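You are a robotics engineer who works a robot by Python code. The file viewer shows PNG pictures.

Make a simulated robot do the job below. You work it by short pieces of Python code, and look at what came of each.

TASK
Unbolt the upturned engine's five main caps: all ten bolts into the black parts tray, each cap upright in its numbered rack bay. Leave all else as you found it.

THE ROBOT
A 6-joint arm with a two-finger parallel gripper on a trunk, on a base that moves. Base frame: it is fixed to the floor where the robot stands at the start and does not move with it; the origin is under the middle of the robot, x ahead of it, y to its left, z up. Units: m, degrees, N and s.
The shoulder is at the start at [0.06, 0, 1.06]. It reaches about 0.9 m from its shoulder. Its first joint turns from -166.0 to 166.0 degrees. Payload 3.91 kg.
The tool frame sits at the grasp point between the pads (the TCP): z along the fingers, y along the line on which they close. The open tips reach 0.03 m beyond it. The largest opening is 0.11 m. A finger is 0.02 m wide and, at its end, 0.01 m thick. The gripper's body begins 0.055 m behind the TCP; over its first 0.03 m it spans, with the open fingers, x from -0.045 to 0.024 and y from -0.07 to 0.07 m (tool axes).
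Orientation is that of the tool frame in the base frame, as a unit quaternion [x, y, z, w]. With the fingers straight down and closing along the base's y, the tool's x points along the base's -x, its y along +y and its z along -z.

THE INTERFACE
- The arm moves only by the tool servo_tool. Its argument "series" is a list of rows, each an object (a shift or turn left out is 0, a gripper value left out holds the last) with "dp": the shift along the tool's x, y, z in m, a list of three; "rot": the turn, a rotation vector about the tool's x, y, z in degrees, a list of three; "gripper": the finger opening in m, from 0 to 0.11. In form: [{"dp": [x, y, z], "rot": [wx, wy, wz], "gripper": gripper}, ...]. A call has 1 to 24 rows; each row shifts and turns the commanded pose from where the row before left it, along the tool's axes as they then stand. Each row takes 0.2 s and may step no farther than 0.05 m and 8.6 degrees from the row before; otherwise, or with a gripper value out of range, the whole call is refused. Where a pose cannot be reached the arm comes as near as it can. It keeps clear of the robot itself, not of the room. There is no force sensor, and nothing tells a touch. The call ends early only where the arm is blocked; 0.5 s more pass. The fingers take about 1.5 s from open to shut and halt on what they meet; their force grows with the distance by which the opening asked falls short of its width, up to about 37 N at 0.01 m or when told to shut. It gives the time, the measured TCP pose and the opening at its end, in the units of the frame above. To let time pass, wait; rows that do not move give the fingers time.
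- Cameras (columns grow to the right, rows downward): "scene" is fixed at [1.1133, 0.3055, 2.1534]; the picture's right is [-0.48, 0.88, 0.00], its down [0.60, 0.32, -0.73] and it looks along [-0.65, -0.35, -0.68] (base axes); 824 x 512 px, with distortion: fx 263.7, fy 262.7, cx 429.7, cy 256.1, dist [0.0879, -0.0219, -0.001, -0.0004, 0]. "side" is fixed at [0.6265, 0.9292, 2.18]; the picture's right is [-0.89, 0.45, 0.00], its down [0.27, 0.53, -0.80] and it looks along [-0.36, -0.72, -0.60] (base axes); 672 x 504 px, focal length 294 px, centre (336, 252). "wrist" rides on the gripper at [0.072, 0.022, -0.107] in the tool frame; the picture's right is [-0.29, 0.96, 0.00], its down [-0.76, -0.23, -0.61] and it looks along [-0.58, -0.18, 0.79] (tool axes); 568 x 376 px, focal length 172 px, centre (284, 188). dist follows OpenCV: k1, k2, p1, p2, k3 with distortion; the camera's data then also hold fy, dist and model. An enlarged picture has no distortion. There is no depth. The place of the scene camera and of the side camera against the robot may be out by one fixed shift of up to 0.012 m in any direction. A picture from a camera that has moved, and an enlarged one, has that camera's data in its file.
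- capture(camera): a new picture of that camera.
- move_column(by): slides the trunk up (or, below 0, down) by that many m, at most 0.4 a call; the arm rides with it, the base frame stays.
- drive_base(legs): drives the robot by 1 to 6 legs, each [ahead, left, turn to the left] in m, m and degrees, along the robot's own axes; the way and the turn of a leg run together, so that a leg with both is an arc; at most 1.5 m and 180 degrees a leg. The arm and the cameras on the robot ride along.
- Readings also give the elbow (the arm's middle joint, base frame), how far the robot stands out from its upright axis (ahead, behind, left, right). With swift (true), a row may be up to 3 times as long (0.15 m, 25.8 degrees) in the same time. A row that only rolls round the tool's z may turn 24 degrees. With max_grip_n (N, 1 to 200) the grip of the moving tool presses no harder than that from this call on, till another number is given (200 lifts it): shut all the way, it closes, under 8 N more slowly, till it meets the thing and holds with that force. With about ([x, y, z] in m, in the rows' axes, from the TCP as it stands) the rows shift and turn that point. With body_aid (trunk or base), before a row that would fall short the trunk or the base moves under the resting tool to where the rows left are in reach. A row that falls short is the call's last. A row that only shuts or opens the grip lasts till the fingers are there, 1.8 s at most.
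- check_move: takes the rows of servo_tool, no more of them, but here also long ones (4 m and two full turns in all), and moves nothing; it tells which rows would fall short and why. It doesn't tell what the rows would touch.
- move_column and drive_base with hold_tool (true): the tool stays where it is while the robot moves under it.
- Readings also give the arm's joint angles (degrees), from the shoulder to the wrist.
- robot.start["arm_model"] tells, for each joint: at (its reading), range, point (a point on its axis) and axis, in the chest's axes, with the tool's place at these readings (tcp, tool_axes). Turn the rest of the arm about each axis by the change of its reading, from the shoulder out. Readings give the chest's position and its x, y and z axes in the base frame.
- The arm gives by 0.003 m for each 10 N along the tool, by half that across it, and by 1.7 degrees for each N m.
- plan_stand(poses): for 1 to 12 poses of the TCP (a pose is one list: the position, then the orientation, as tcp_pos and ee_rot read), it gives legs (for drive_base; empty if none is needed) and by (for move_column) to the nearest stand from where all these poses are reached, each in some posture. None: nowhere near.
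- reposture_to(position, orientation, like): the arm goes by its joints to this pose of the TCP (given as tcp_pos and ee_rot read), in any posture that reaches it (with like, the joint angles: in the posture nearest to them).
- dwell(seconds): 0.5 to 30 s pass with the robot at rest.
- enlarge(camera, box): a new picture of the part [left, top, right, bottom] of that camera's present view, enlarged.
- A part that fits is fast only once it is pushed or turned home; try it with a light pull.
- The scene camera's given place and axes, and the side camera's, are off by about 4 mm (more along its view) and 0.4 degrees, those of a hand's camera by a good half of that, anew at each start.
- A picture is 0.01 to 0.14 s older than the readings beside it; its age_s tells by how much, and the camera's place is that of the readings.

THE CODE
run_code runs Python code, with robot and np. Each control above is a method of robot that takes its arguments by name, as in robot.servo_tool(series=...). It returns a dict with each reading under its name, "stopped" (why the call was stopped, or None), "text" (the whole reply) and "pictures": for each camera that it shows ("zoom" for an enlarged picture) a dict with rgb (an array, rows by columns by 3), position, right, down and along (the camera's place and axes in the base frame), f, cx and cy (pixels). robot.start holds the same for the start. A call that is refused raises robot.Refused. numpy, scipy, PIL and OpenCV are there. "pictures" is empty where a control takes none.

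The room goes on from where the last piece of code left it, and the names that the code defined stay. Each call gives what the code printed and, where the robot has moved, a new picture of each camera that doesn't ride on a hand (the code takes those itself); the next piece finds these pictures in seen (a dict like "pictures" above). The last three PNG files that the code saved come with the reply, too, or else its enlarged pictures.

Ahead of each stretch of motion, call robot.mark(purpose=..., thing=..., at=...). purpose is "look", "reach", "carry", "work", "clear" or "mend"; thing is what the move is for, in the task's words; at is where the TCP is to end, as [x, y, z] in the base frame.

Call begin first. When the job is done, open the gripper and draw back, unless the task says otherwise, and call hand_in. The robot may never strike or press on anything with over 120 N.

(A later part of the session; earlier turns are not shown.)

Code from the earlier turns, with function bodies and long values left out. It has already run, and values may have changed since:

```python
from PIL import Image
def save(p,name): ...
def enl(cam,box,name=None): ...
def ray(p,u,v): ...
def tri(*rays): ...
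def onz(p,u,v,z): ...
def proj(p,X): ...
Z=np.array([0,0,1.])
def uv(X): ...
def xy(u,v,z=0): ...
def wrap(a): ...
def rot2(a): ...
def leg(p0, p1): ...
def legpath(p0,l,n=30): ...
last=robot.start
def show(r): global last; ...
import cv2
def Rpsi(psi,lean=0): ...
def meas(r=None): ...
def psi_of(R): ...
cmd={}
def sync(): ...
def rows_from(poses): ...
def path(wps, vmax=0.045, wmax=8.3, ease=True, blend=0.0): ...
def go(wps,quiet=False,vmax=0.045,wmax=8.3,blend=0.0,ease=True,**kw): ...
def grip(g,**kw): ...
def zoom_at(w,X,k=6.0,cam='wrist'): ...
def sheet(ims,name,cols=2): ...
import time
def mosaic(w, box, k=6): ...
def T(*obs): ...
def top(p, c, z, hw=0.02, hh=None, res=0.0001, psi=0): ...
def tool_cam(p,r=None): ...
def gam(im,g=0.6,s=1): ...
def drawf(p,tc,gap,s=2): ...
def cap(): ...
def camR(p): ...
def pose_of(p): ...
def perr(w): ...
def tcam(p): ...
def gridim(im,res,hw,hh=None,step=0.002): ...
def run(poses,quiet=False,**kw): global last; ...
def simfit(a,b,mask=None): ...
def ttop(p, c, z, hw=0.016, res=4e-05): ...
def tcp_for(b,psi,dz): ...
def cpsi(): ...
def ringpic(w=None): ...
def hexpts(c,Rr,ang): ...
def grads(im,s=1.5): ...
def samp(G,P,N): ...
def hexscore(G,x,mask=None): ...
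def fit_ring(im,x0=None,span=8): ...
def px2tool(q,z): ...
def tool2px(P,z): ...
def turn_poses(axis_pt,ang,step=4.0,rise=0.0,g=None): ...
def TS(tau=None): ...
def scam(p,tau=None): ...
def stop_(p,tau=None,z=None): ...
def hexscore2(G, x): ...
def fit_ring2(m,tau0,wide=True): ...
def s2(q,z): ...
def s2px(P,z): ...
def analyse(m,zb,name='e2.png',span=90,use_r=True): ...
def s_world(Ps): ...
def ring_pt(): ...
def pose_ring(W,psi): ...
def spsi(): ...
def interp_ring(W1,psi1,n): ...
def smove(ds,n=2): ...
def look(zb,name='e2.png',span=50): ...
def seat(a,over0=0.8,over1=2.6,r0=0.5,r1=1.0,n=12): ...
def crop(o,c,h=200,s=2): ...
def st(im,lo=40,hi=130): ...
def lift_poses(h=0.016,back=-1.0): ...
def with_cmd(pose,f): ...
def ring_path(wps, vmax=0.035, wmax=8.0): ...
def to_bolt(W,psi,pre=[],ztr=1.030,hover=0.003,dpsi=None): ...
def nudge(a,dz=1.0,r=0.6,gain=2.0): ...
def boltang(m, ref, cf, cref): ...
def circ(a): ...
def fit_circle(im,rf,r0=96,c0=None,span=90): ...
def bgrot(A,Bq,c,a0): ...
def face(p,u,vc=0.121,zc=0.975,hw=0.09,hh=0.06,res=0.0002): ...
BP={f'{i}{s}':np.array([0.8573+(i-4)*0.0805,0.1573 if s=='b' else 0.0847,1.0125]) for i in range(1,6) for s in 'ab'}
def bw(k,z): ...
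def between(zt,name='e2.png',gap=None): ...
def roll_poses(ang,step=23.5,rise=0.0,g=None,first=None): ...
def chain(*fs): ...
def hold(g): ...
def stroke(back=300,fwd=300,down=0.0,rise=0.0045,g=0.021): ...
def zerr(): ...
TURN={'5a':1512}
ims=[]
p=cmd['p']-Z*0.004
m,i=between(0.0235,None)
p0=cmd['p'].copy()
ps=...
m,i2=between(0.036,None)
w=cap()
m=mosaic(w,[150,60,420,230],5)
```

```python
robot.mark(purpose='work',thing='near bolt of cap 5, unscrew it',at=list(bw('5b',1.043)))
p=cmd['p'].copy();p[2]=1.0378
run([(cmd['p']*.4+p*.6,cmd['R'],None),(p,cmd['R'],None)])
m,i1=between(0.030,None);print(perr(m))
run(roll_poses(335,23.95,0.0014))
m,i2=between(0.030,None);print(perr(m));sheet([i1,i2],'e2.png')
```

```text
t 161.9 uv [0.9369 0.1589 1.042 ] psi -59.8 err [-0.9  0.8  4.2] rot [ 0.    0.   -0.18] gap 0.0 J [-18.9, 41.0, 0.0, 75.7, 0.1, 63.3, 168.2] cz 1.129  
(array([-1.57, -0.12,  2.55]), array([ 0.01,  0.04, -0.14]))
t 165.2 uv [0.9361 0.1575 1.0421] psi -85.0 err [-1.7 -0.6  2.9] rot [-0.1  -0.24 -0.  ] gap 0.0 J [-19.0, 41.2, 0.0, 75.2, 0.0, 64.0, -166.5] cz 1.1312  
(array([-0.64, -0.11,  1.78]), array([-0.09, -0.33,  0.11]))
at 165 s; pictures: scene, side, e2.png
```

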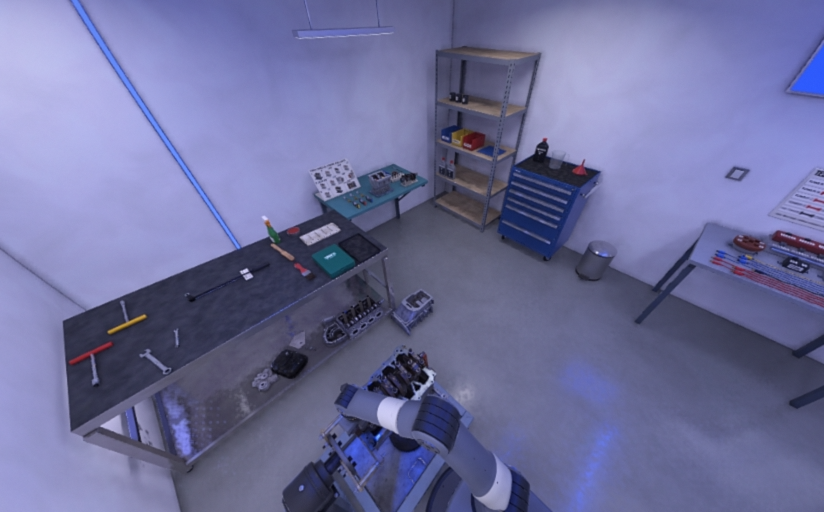

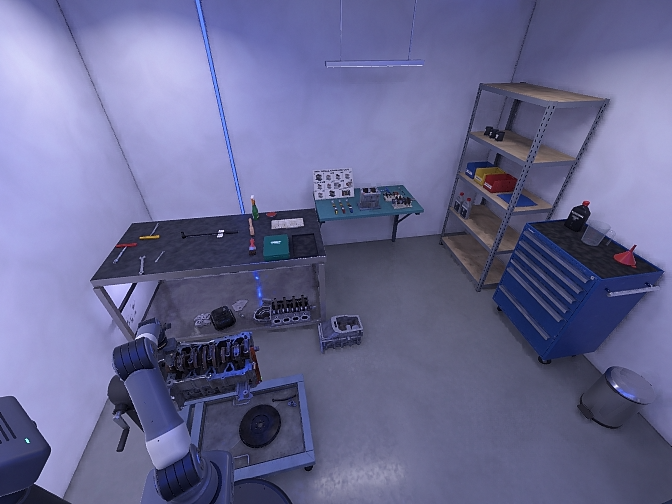

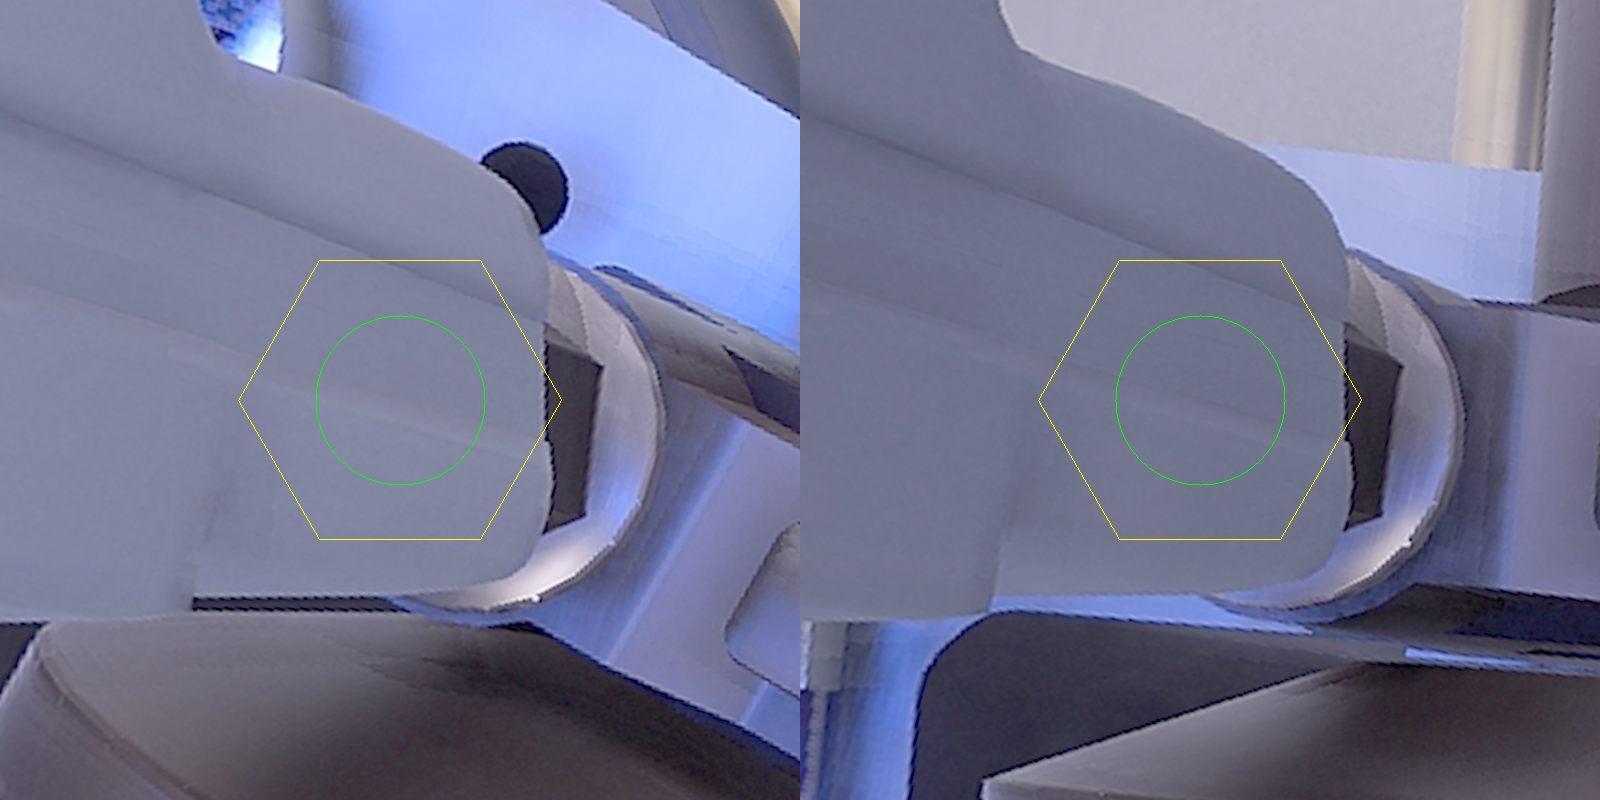

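```python
TURN['5b']=23+335;ZT0=1.0412
def zc(k): return ZT0+0.0015*min(TURN[k]/360,12.0)
def at_z(z,g=None):
    p=cmd['p'].copy();p[2]=z;return [(p,cmd['R'],g)]
def zmeas(): return 0.5*(pose_of(cap())[0][2]+meas()[0][2])
def twirl(k,n,press=0.0048,back=True,ang=335,pics=True):
    ims=[]
    for i in range(n):
        if back or i: run(chain(lambda:at_z(zc(k)+0.004),lambda:roll_poses(-ang,23.95)),quiet=True)
        z0=zc(k);TURN[k]+=ang
        run(chain(lambda:at_z(z0-press),lambda:roll_poses(ang,23.95,zc(k)-z0)),quiet=True)
        z=zmeas();e=uv(meas()[0]-cmd['p'])*1000
        print(k,'t',last['time'],'turns %.2f'%(TURN[k]/360),'z-expected %.1f'%((z-zc(k))*1000),'err',e.round(1),'j7',last['joint angles'][6])
        if pics: ims.append(between(0.030,None)[1][180:680,400:])
        if z-zc(k)<-0.0027 and TURN[k]<4200: print('not rising');break
    return ims
t0=time.time();ims=twirl('5b',4);sheet(ims,'e2.png',4);print(time.time()-t0)
```

```text
5b t 172.0 turns 1.93 z-expected -0.6 err [-1.9  0.6  4. ] j7 -166.4
5b t 178.9 turns 2.86 z-expected -0.7 err [-0.9  0.9  4.1] j7 -166.7
5b t 185.7 turns 3.79 z-expected -0.5 err [-1.   2.6  3.5] j7 -166.4
5b t 192.5 turns 4.72 z-expected 0.0 err [-1.2  1.2  5.3] j7 -166.3
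78.57278847694397
at 193 s; pictures: scene, side, e2.png
```

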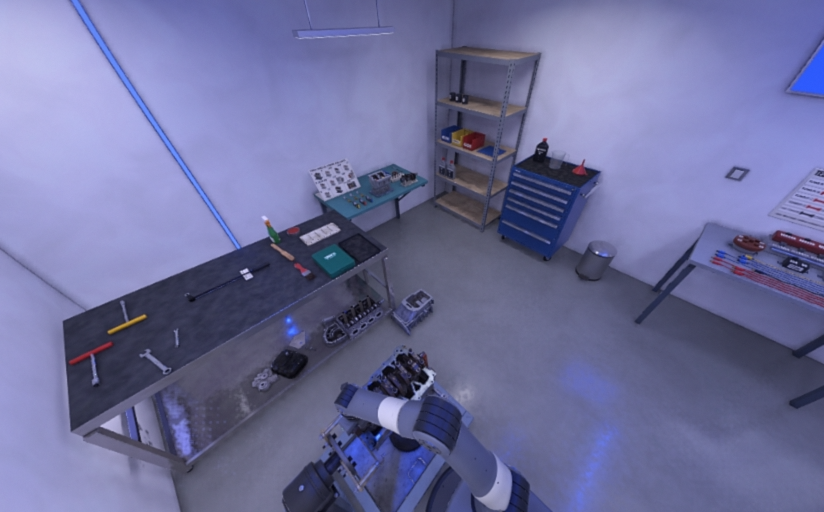

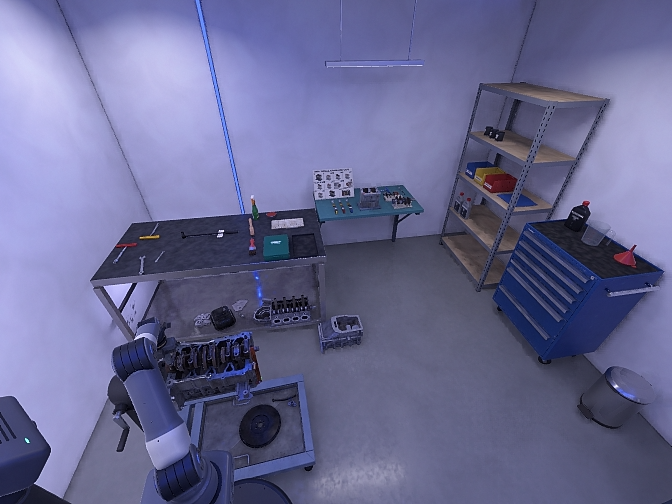

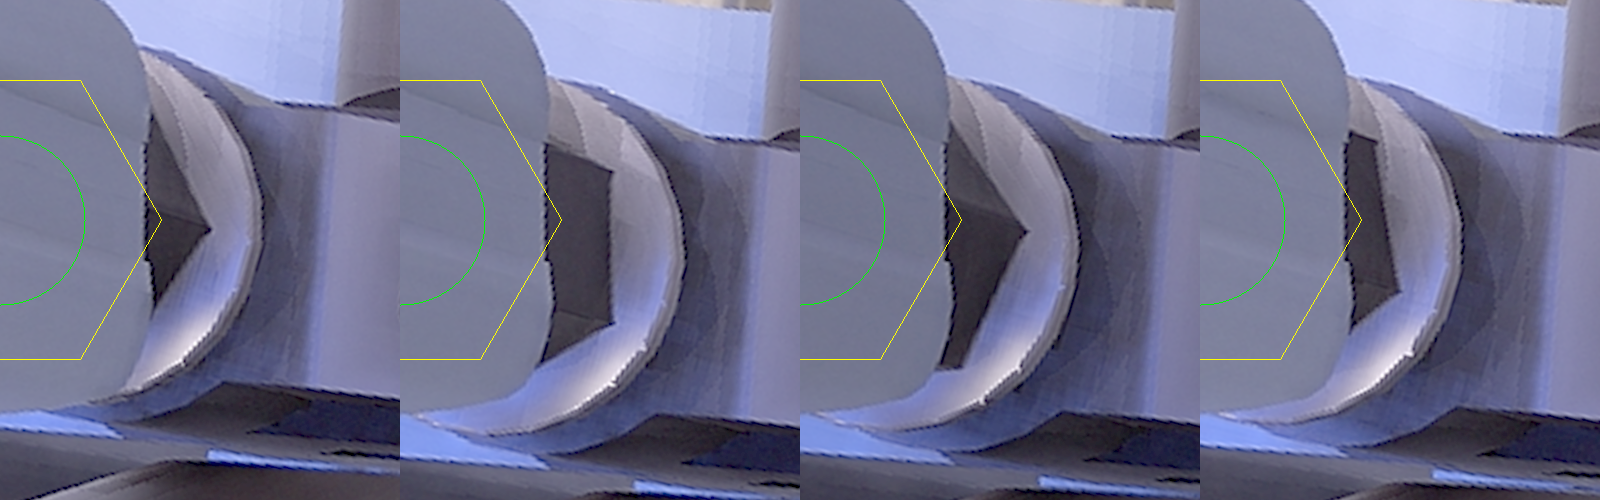

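```python
def finish(k,ang=335,pull=0.0048,first=True):
    zg=zc(k)-0.0068
    if first: run(chain(lambda:at_z(zc(k)+0.004),lambda:roll_poses(-ang,23.95,g=0.022),lambda:at_z(zg),lambda:hold(0.0)),quiet=True)
    else: run(chain(lambda:hold(0.022),lambda:roll_poses(-ang,23.95,zg-cmd['p'][2]),lambda:hold(0.0)),quiet=True)
    z0=zmeas();c0=cmd['p'][2];g=last['finger_gap'];i0=between(0.0235,None)[1][180:680,200:]
    run(roll_poses(ang,23.95,0.0014+pull),quiet=True);TURN[k]+=ang
    z1=zmeas();i1=between(0.0235,None)[1][180:680,200:]
    print(k,'t',last['time'],'turns %.2f'%(TURN[k]/360),'gap',g,last['finger_gap'],'rose %.1f of %.1f'%((z1-z0)*1000,(cmd['p'][2]-c0)*1000),'err',(uv(meas()[0]-cmd['p'])*1000).round(1))
    return (z1-z0)>0.0038,[i0,i1]
ims=twirl('5b',7,pics=False)
ok,ims=finish('5b');print(ok);sheet(ims,'e2.png')
```

```text
5b t 199.4 turns 5.65 z-expected -0.2 err [-0.1  1.3  5.1] j7 -166.6
5b t 206.1 turns 6.58 z-expected 0.2 err [-1.1 -0.2  5.8] j7 -166.7
5b t 213.1 turns 7.51 z-expected -0.4 err [-0.3 -0.4  4.4] j7 -166.2
5b t 220.0 turns 8.44 z-expected -0.7 err [-1.3  0.6  3.9] j7 -166.7
5b t 226.8 turns 9.37 z-expected -0.7 err [-1.1  0.2  4.6] j7 -166.3
5b t 233.7 turns 10.30 z-expected -0.7 err [-1.5  0.5  5.4] j7 -166.4
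5b t 240.8 turns 11.23 z-expected -0.3 err [-1.7 -0.1  4. ] j7 -166.4
5b t 248.1 turns 12.16 gap 0.013 0.0129 rose 5.7 of 6.2 err [-1.4  0.2 -1.7]
True
at 248 s; pictures: scene, side, e2.png
```

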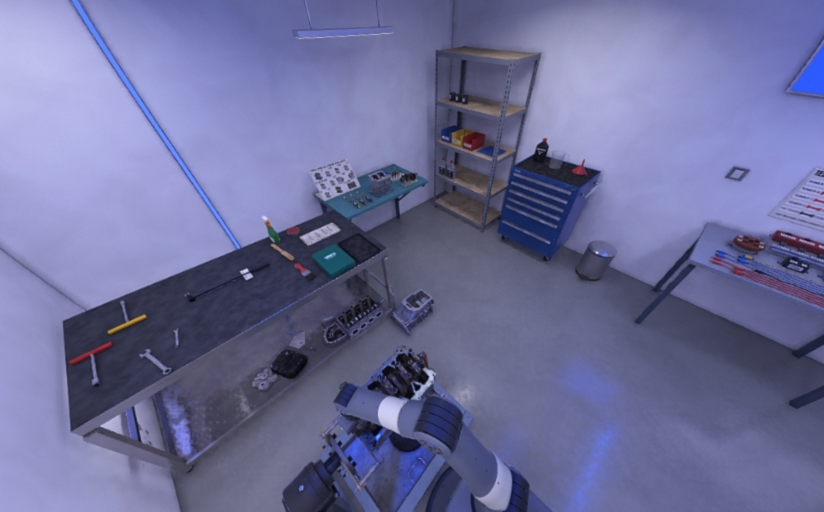

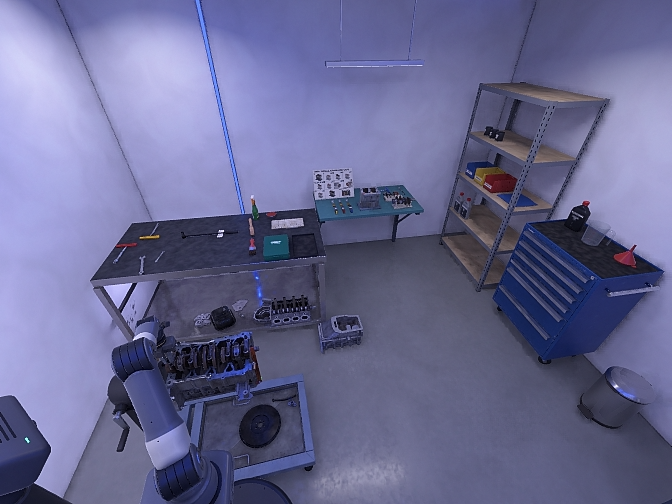

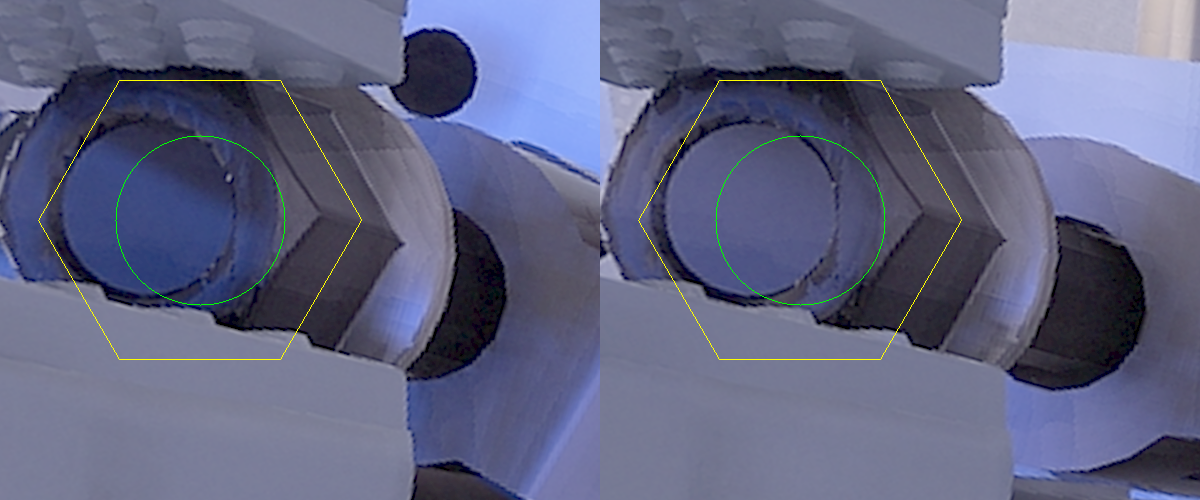

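```python
def psi_start(k): 
    j1=-np.degrees(np.arctan2(BP[k][0]-0.779,0.636-BP[k][1]))-0.5;return 89.5-j1-168
def psi_now(k):
    j=last['joint angles'];return 89.5-j[0]-j[6]+wrap(cpsi()-(89.5-j[0]-j[6]))
def next_bolt(k,name,down=0.0045):
    p=cmd['p']-Z*down
    run([(p,cmd['R'],None),(p,cmd['R'],0.022)],quiet=True)
    tgt=bw(k,zc(k)+0.005)+xy(0,0.0008)
    robot.mark(purpose='reach',thing=name,at=list(tgt))
    d=psi_start(k)-psi_now(k);p0=cmd['p'].copy();a=p0.copy();a[2]=1.070;b=tgt.copy();b[2]=1.070
    ps=chain(lambda:path([(a,None,None)],vmax=0.01,ease=False),
             lambda:path([(b,d*0.85,0.0),(tgt,d*0.15,0.0)],wmax=23,blend=0.3))
    run(ps,swift=True)
    robot.mark(purpose='work',thing=name+', unscrew it',at=list(bw(k,1.058)))
def finish(k,ang=335,pull=0.0048,first=True):
    zg=zc(k)-0.0055
    if first: run(chain(lambda:at_z(zc(k)+0.004),lambda:roll_poses(-ang,23.95,g=0.022),lambda:at_z(zg),lambda:hold(0.0)),quiet=True)
    else: run(chain(lambda:hold(0.022),lambda:roll_poses(-ang,23.95,zg-cmd['p'][2]),lambda:hold(0.0)),quiet=True)
    z0=zmeas();c0=cmd['p'][2];g=last['finger_gap'];i0=between(0.0235,None)[1][180:680,200:]
    run(roll_poses(ang,23.95,0.0014+pull),quiet=True);TURN[k]+=ang
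    z1=zmeas();i1=between(0.0235,None)[1][180:680,200:]
    print(k,'t',last['time'],'turns %.2f'%(TURN[k]/360),'gap',g,last['finger_gap'],'rose %.1f of %.1f'%((z1-z0)*1000,(cmd['p'][2]-c0)*1000),'err',(uv(meas()[0]-cmd['p'])*1000).round(1))
    return (z1-z0)>0.0038,[i0,i1]
TURN.update({'4b':45,'4a':0,'3a':0,'3b':0,'2b':0,'2a':0,'1a':0,'1b':0})
next_bolt('4b','near bolt of cap 4')
i0=between(0.035,None)[1][180:680,400:]
ims=twirl('4b',3,back=False);sheet([i0]+ims,'e2.png',4)
```

```text
t 252.9 uv [0.8545 0.1577 1.0451] psi -68.7 err [-2.8 -0.4 -1.3] rot [-0.08 -0.09 -0.01] gap 0.0 J [-9.7, 38.2, 0.0, 79.7, 0.0, 62.2, 167.9] cz 1.1286  
4b t 256.3 turns 1.06 z-expected -0.8 err [-1.7  0.   4.3] j7 -167.0
4b t 263.4 turns 1.99 z-expected -0.5 err [-1.8  0.7  4.8] j7 -167.1
4b t 270.3 turns 2.92 z-expected -0.0 err [-2.8  1.   4.7] j7 -167.1
at 270 s; pictures: scene, side, e2.png
```

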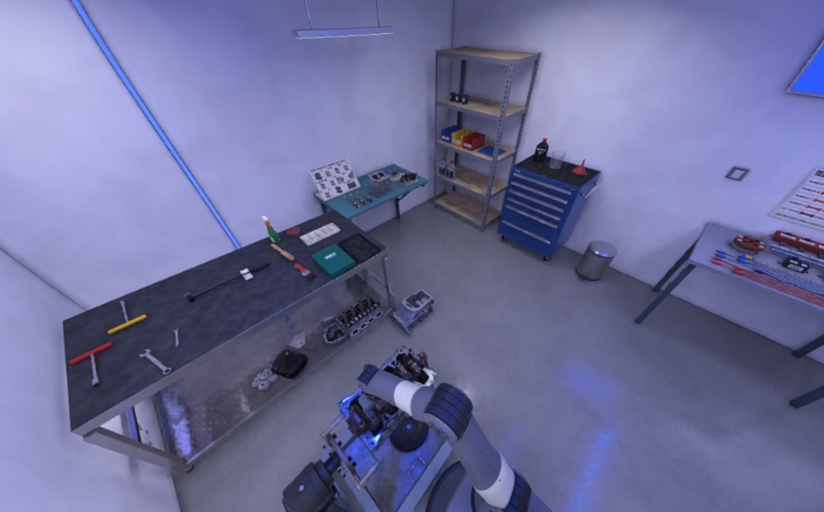

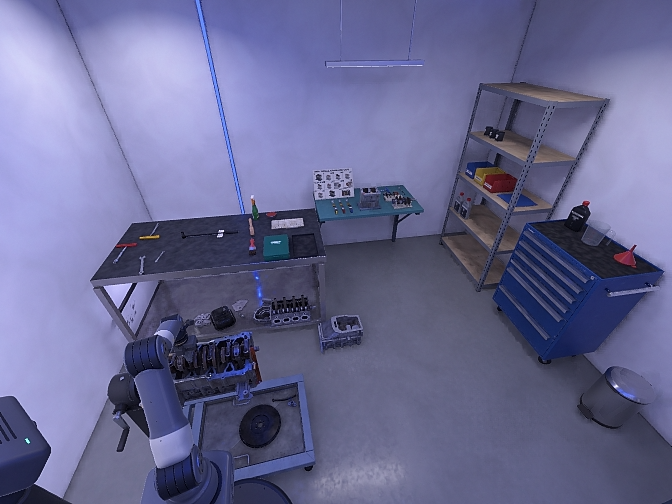

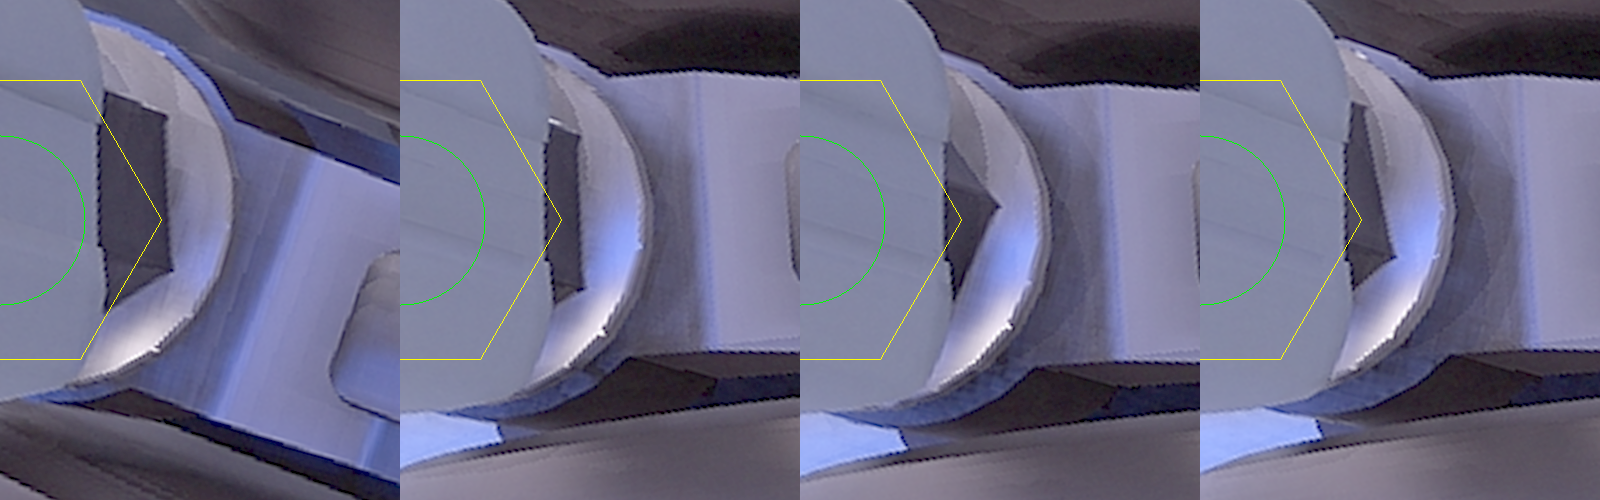

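```python
OFF=xy(0.0011,0.0006)
def twirl(k,n,press=0.0048,back=True,ang=335,pics=True):
    ims=[];log=[]
    for i in range(n):
        if back or i: run(chain(lambda:[(bw(k,zc(k)+0.004)+OFF,cmd['R'],None)],lambda:roll_poses(-ang,23.95)),quiet=True)
        z0=zc(k);TURN[k]+=ang
        run(chain(lambda:at_z(z0-press),lambda:roll_poses(ang,23.95,zc(k)-z0)),quiet=True)
        z=zmeas();e=uv(meas()[0]-cmd['p'])*1000
        log.append('%.2f:%+.1f'%(TURN[k]/360,(z-zc(k))*1000))
        if pics: ims.append(between(0.030,None)[1][180:680,400:])
        if z-zc(k)<-0.0027 and TURN[k]<4200: print(log);raise RuntimeError('not rising')
    print(k,'t',last['time'],'turns:z-expected',' '.join(log),'err',e.round(1),'j7',last['joint angles'][6])
    return ims
twirl('4b',9,pics=False)
ok,ims=finish('4b');print(ok);sheet(ims,'e2.png')
```

```text
4b t 332.0 turns:z-expected 3.85:+0.0 4.78:-0.4 5.71:-0.3 6.64:-0.2 7.57:-1.3 8.50:-1.4 9.43:-0.8 10.36:-0.6 11.29:-0.7 err [-1.3  0.7  3.9] j7 -166.8
4b t 339.3 turns 12.22 gap 0.0146 0.015 rose 4.6 of 6.2 err [-1.2 -0.1 -1.7]
True
at 339 s; pictures: scene, side, e2.png
```

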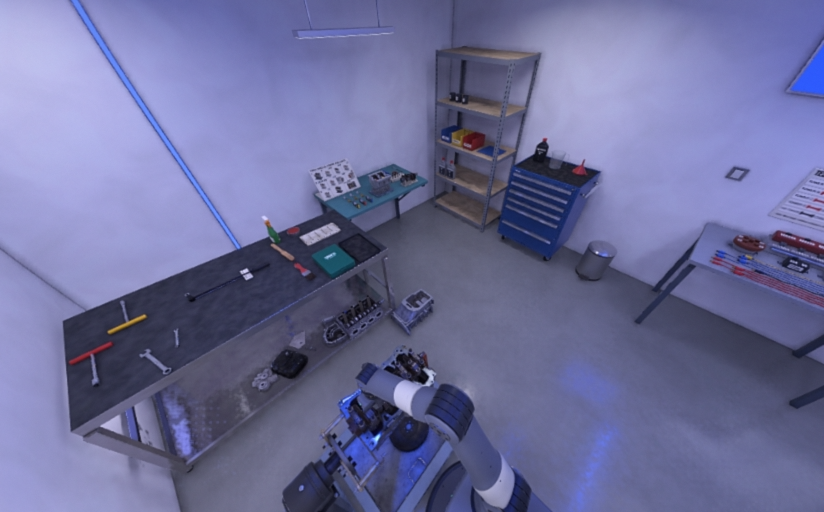

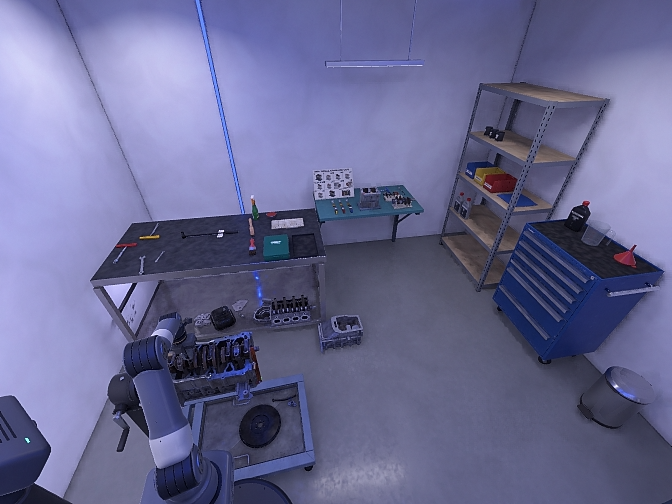

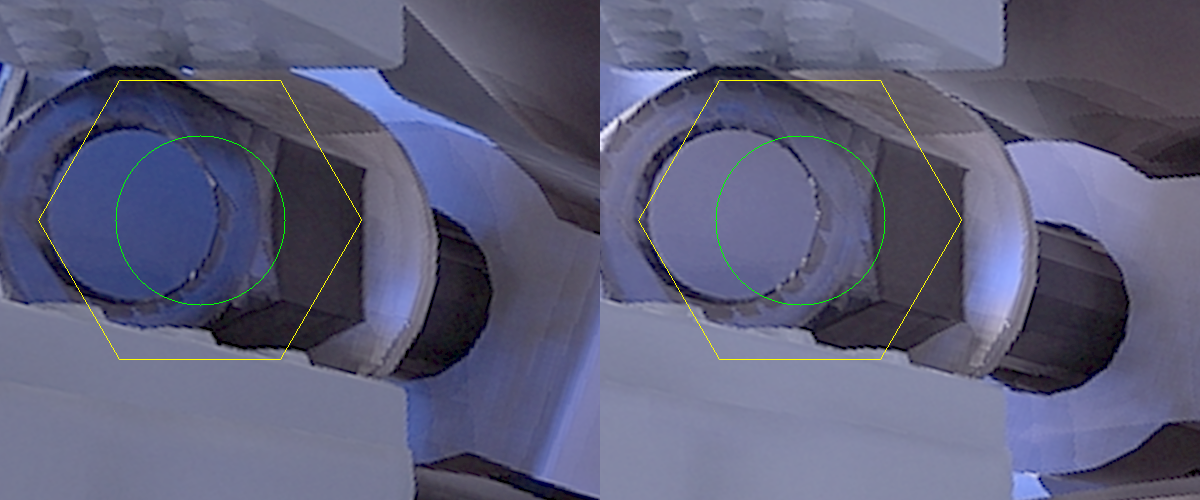

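```python
def next_bolt(k,name,down=0.0045,g=0.0,psi=None):
    p=cmd['p']-Z*down
    run([(p,cmd['R'],None),(p,cmd['R'],0.022)],quiet=True)
    tgt=bw(k,zc(k)+0.005)+OFF
    robot.mark(purpose='reach',thing=name,at=list(tgt))
    d=(psi_start(k) if psi is None else psi)-psi_now(k);p0=cmd['p'].copy();a=p0.copy();a[2]=1.070;b=tgt.copy();b[2]=1.070
    ps=chain(lambda:path([(a,None,None)],vmax=0.01,ease=False),
             lambda:path([(b,d*0.85,g),(tgt,d*0.15,g)],wmax=23,blend=0.3))
    run(ps,swift=True)
    robot.mark(purpose='work',thing=name+', unscrew it',at=list(bw(k,1.058)))
next_bolt('4a','far bolt of cap 4')
i0=between(0.035,None)[1][180:680,400:]
try: ims=twirl('4a',1,press=0.008,back=False)
except RuntimeError as e: print(e);ims=[between(0.030,None)[1][180:680,400:]]
sheet([i0]+ims,'e2.png',4)
```

```text
t 344.1 uv [0.8564 0.0844 1.0448] psi -70.1 err [-2.  -0.9 -1.4] rot [0.08 0.09 0.16] gap 0.0 J [-8.7, 48.2, 0.0, 62.0, 0.2, 69.7, 168.2] cz 1.1288  
4a t 347.5 turns:z-expected 0.93:-0.8 err [-1.8 -1.1  7.3] j7 -166.6
at 348 s; pictures: scene, side, e2.png
```

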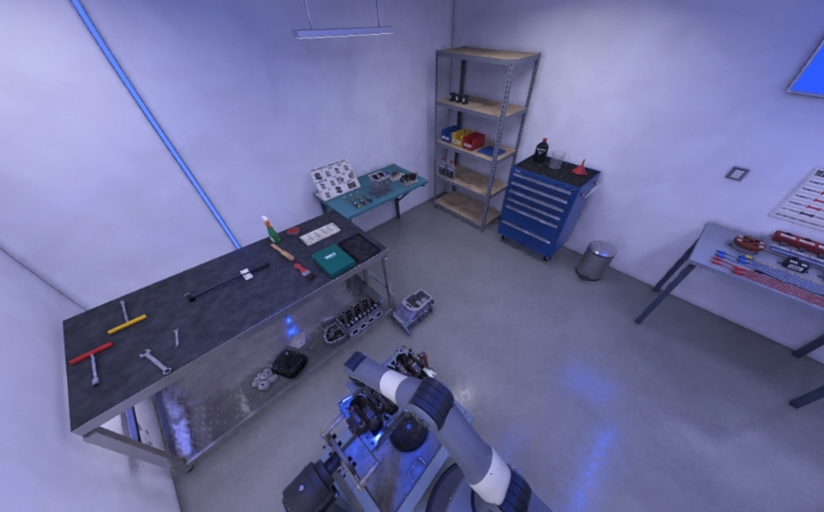

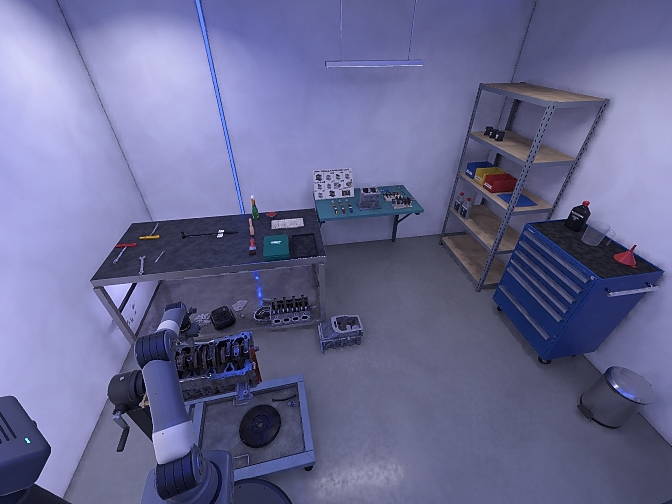

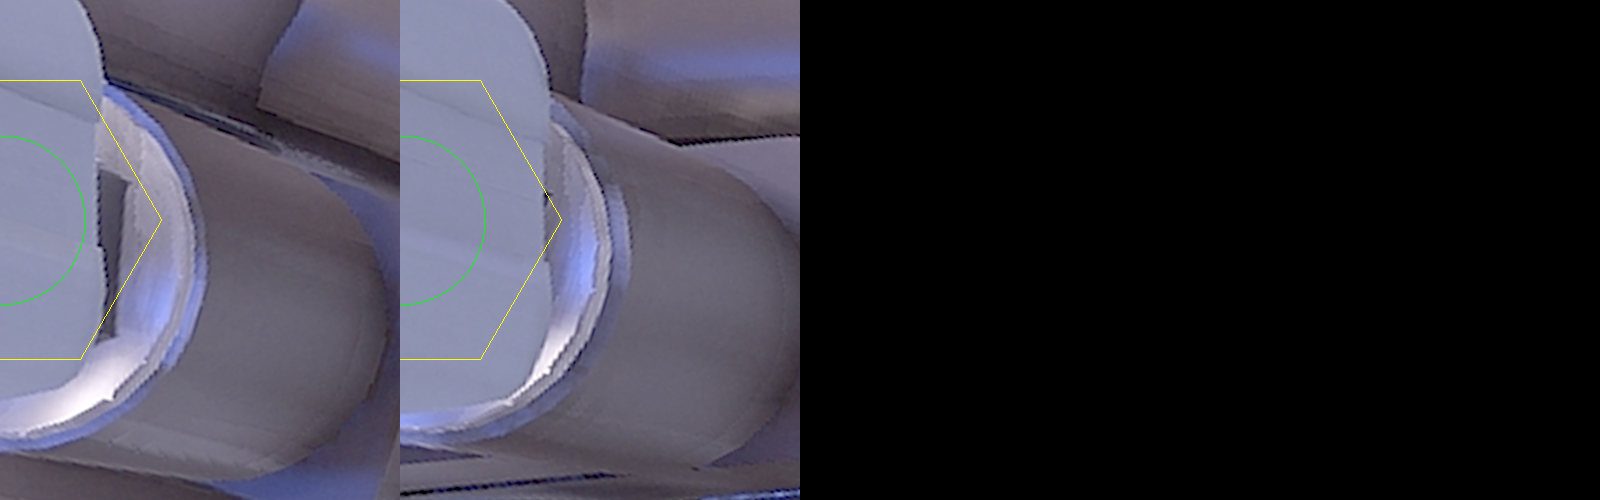

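```python
def washer(m,ztop):
    zw=ztop+0.0102;im=ttop(m,(0,0),zw,0.02,0.00005);G=grads(im,2.0)
    a=np.radians(np.linspace(-50,65,60));N=np.stack([np.cos(a),np.sin(a)],1)
    def f(x): v=-samp(G,x[:2]+191*N,N);return (np.sign(v)*np.sqrt(np.abs(v))).mean()
    best=max((np.array([380.+i,396.+j]) for i in range(-80,81,3) for j in range(-75,76,3)),key=f)
    o=gam(im,0.5).copy();cv2.circle(o,(int(best[0]),int(best[1])),191,(0,255,0),1)
    return (best-400)*0.00005-np.array([-0.001,-0.0002]),f(best),o
m,_=between(0.03,None);d,s,o=washer(m,0.030);print(d,s);Image.fromarray(o).save('e1.png')
print(uv(cmd['p']+cmd['R']@np.array([d[0],d[1],0])), uv(pose_of(m)[0]+cmd['R']@np.array([d[0],d[1],0])))
```

```text
[-0.0025  0.0003] 0.3573023595205826
[0.8583 0.0878 1.0346] [0.8559 0.0864 1.0416]
at 348 s; pictures: e1.png
```

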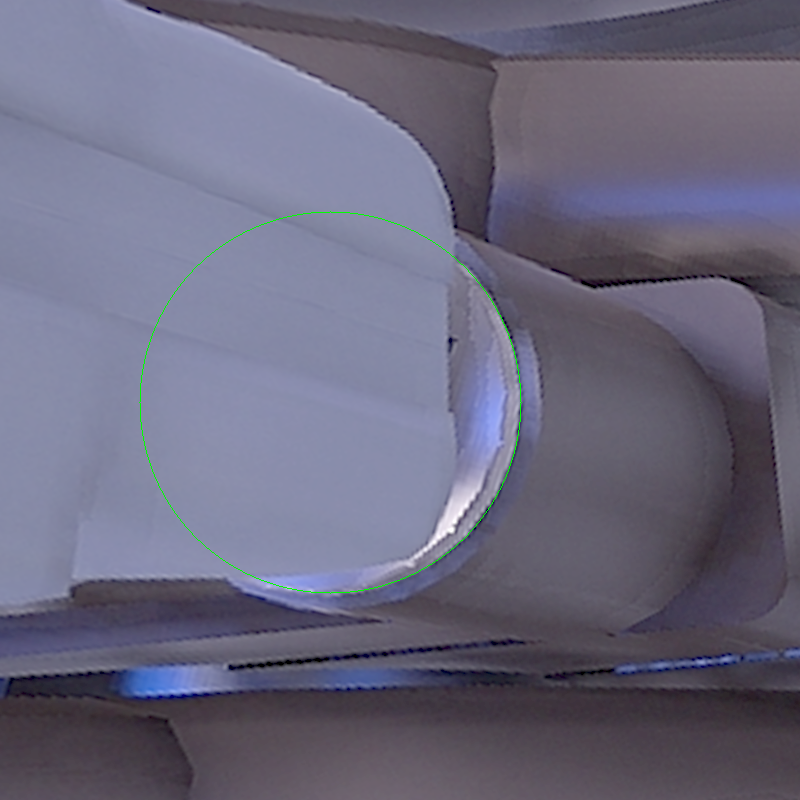

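```python
ADJ={k:np.zeros(3) for k in BP};ADJ['4a']=xy(0,0.0014)
def twirl(k,n,press=0.0048,back=True,ang=335,pics=False):
    ims=[];log=[]
    for i in range(n):
        if back or i:
            c=bw(k,zc(k)+0.004)+OFF+ADJ[k]
            up=at_z(c[2]);ps=chain(lambda:up,lambda:roll_poses(-ang,23.95))
            ps=[ps[0]]+[(up[0][0]+(c-up[0][0])*min(1,(j+1)/8),Q,g) for j,(_,Q,g) in enumerate(ps[1:])]
            run(ps,quiet=True)
        z0=zc(k);TURN[k]+=ang
        run(chain(lambda:at_z(z0-press),lambda:roll_poses(ang,23.95,zc(k)-z0)),quiet=True)
        z=zmeas();m,im=between(0.030,None);d,s,_=washer(m,0.030);dw=cmd['R']@np.array([d[0],d[1],0]);dw[2]=0
        if s>0.2 and np.linalg.norm(d)<0.004: ADJ[k]=ADJ[k]+0.3*dw
        log.append('%.2f:%+.1f(%.1f)'%(TURN[k]/360,(z-zc(k))*1000,np.linalg.norm(d)*1000))
        if pics: ims.append(im[180:680,400:])
        if z-zc(k)<-0.0027 and TURN[k]<4200: print(log);raise RuntimeError('not rising')
    print(k,'t',last['time'],'turns:z-expected(off)',' '.join(log),'adj',(uv(ADJ[k])*1000).round(1),'j7',last['joint angles'][6])
    return ims
twirl('4a',11)
ok,ims=finish('4a');print(ok);sheet(ims,'e2.png')
```

```text
4a t 423.4 turns:z-expected(off) 1.86:+0.3(0.3) 2.79:-0.6(0.9) 3.72:-0.6(0.6) 4.65:-0.5(1.8) 5.58:-1.4(1.0) 6.51:-0.3(1.2) 7.44:-0.5(0.8) 8.38:-1.1(0.5) 9.31:-0.4(0.9) 10.24:-0.4(0.4) 11.17:+0.0(0.5) adj [-1.8  1.4  0. ] j7 -166.9
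4a t 431.0 turns 12.10 gap 0.013 0.013 rose 1.5 of 6.2 err [-1.5  0.7 -7. ]
False
at 431 s; pictures: scene, side, e2.png
```

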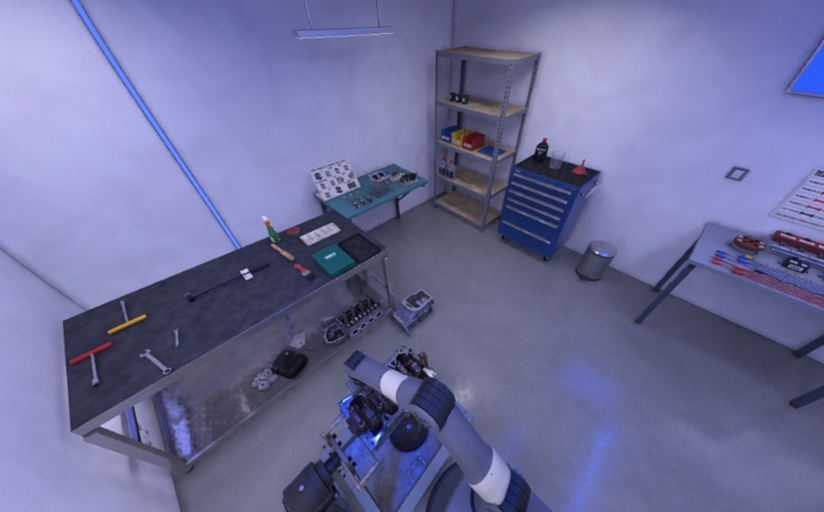

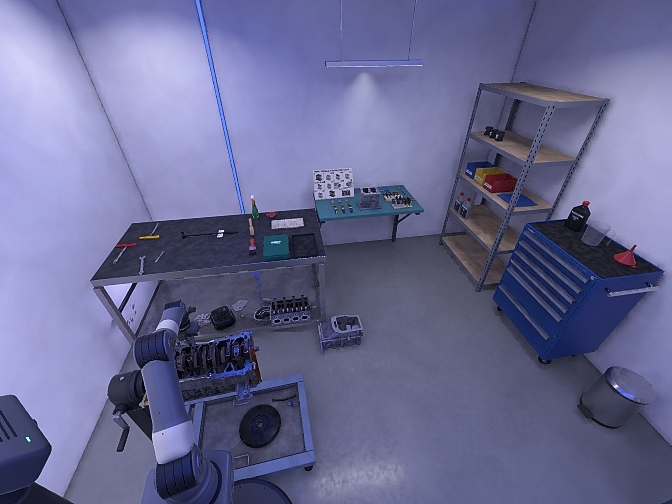

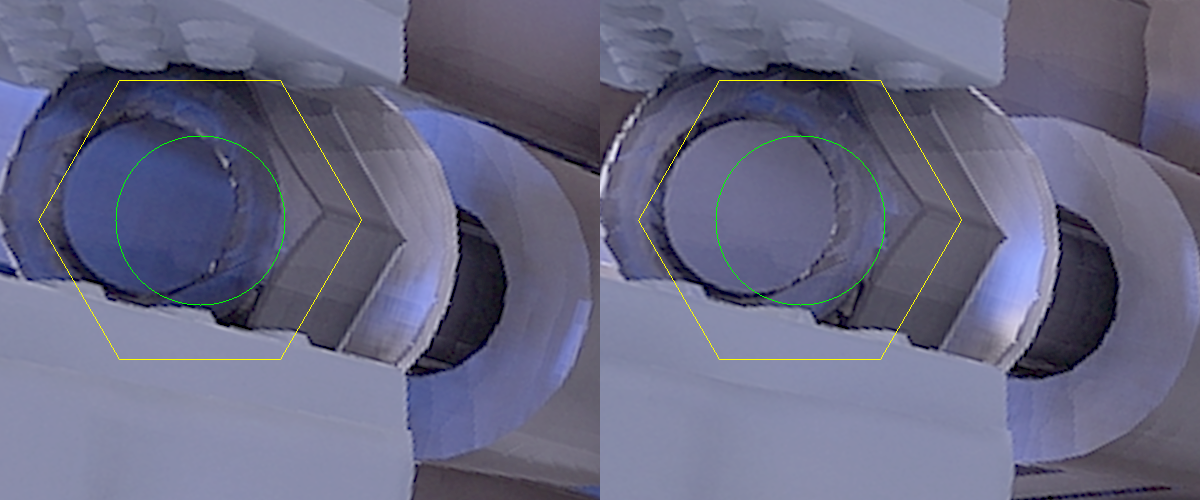

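```python
def extra(k,ang=120,pull=0.0048):
    zg=zc(k)-0.0055
    run(chain(lambda:hold(0.022),lambda:roll_poses(-ang,23.95,zg-cmd['p'][2]),lambda:hold(0.0)),quiet=True)
    z0=zmeas();c0=cmd['p'][2];i0=between(0.0235,None)[1][180:680,200:]
    run(roll_poses(ang,23.95,ang/360*0.0015+pull),quiet=True);TURN[k]+=ang
    z1=zmeas();i1=between(0.0235,None)[1][180:680,200:]
    print(k,'t',last['time'],'turns %.2f'%(TURN[k]/360),'gap',last['finger_gap'],'rose %.1f of %.1f'%((z1-z0)*1000,(cmd['p'][2]-c0)*1000),'err',(uv(meas()[0]-cmd['p'])*1000).round(1))
    return (z1-z0)>0.0028,[i0,i1]
ok,ims=extra('4a');print(ok);sheet(ims,'e2.png')
```

```text
4a t 435.2 turns 12.43 gap 0.013 rose 4.3 of 5.3 err [-0.6  1.4 -3.2]
True
at 435 s; pictures: scene, side, e2.png
```

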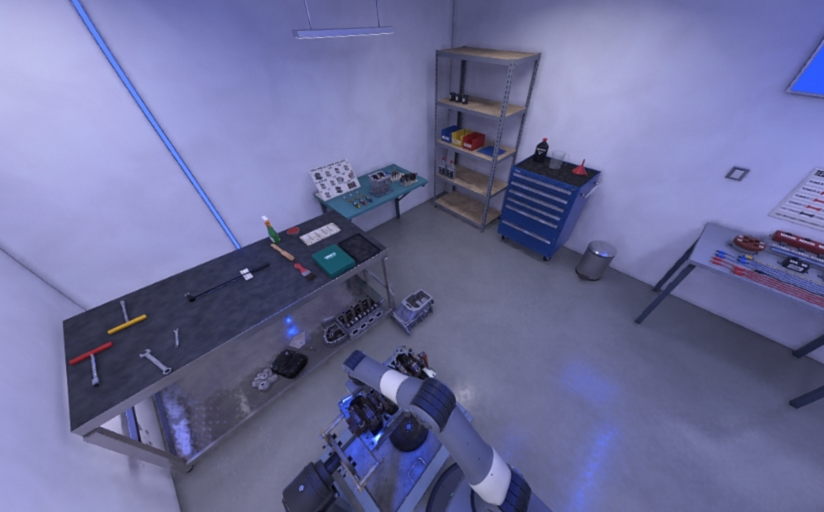

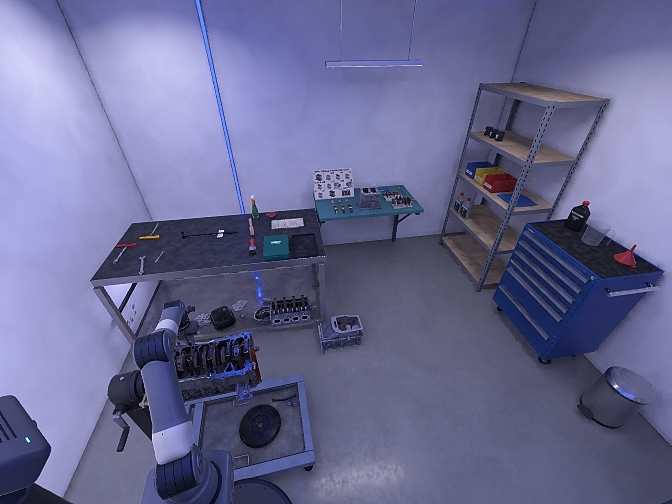

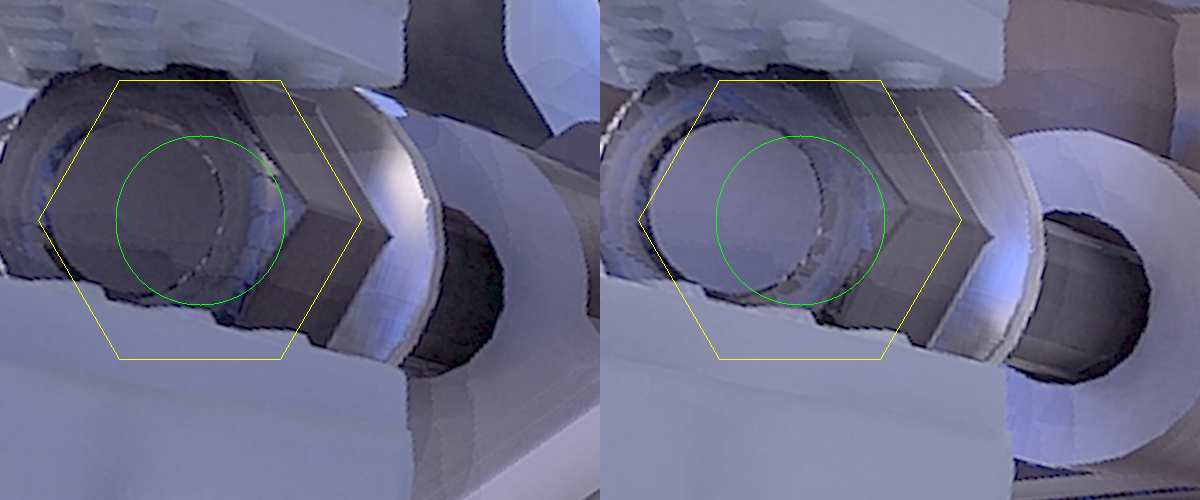

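```python
def psi_start(k): 
    j1=-np.degrees(np.arctan2(BP[k][0]-0.779,0.636-BP[k][1]))-0.5;return 89.5-j1-170.3
def next_bolt(k,name,down=0.0045,g=0.0,psi=None):
    p=cmd['p']-Z*down
    run([(p,cmd['R'],None),(p,cmd['R'],0.022)],quiet=True)
    tgt=bw(k,zc(k)+0.006)+OFF+ADJ[k]
    robot.mark(purpose='reach',thing=name,at=list(tgt))
    d=(psi_start(k) if psi is None else psi)-psi_now(k);p0=cmd['p'].copy();a=p0.copy();a[2]=1.070;b=tgt.copy();b[2]=1.070
    ps=chain(lambda:path([(a,None,None)],vmax=0.01,ease=False),
             lambda:path([(b,d*0.85,g),(tgt,d*0.15,g)],wmax=23,blend=0.3))
    run(ps,swift=True)
    robot.mark(purpose='work',thing=name+', unscrew it',at=list(bw(k,1.058)))
def whole(k):
    twirl(k,1,press=0.0075,back=False,ang=341);twirl(k,11,ang=341)
    ok,ims=finish(k,ang=341)
    if not ok: ok,i2=extra(k);ims+=i2
    print(k,'free',ok);sheet(ims,'e2.png');return ok
ADJ['3a']=xy(-0.0014,0.0014)
next_bolt('3a','far bolt of cap 3')
w=cap();m=mosaic(w,[150,20,420,230],5);save(m,'e1.png')
whole('3a')
```

```text
t 440.0 uv [0.7765 0.0875 1.0445] psi -80.7 err [-0.   0.8 -2.7] rot [ 0.07 -0.25  0.17] gap 0.0002 J [-0.4, 47.2, 0.0, 63.8, 0.1, 69.3, 170.6] cz 1.1286  
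3a t 443.7 turns:z-expected(off) 0.95:-0.3(2.1) adj [-1.6  2.   0. ] j7 -170.6
3a t 523.2 turns:z-expected(off) 1.89:-1.4(0.6) 2.84:-0.6(0.8) 3.79:-1.1(0.8) 4.74:-0.9(1.3) 5.68:-0.9(0.8) 6.63:-0.8(0.8) 7.58:-1.0(0.9) 8.53:-0.7(0.9) 9.47:-0.3(0.4) 10.42:-0.1(0.6) 11.37:-1.0(1.1) adj [-1.5  0.7  0. ] j7 -170.5
3a t 530.9 turns 12.31 gap 0.0128 0.0128 rose 6.3 of 6.2 err [ 0.3  1.1 -1.7]
3a free True
at 531 s; pictures: scene, side, e1.png, e2.png
```

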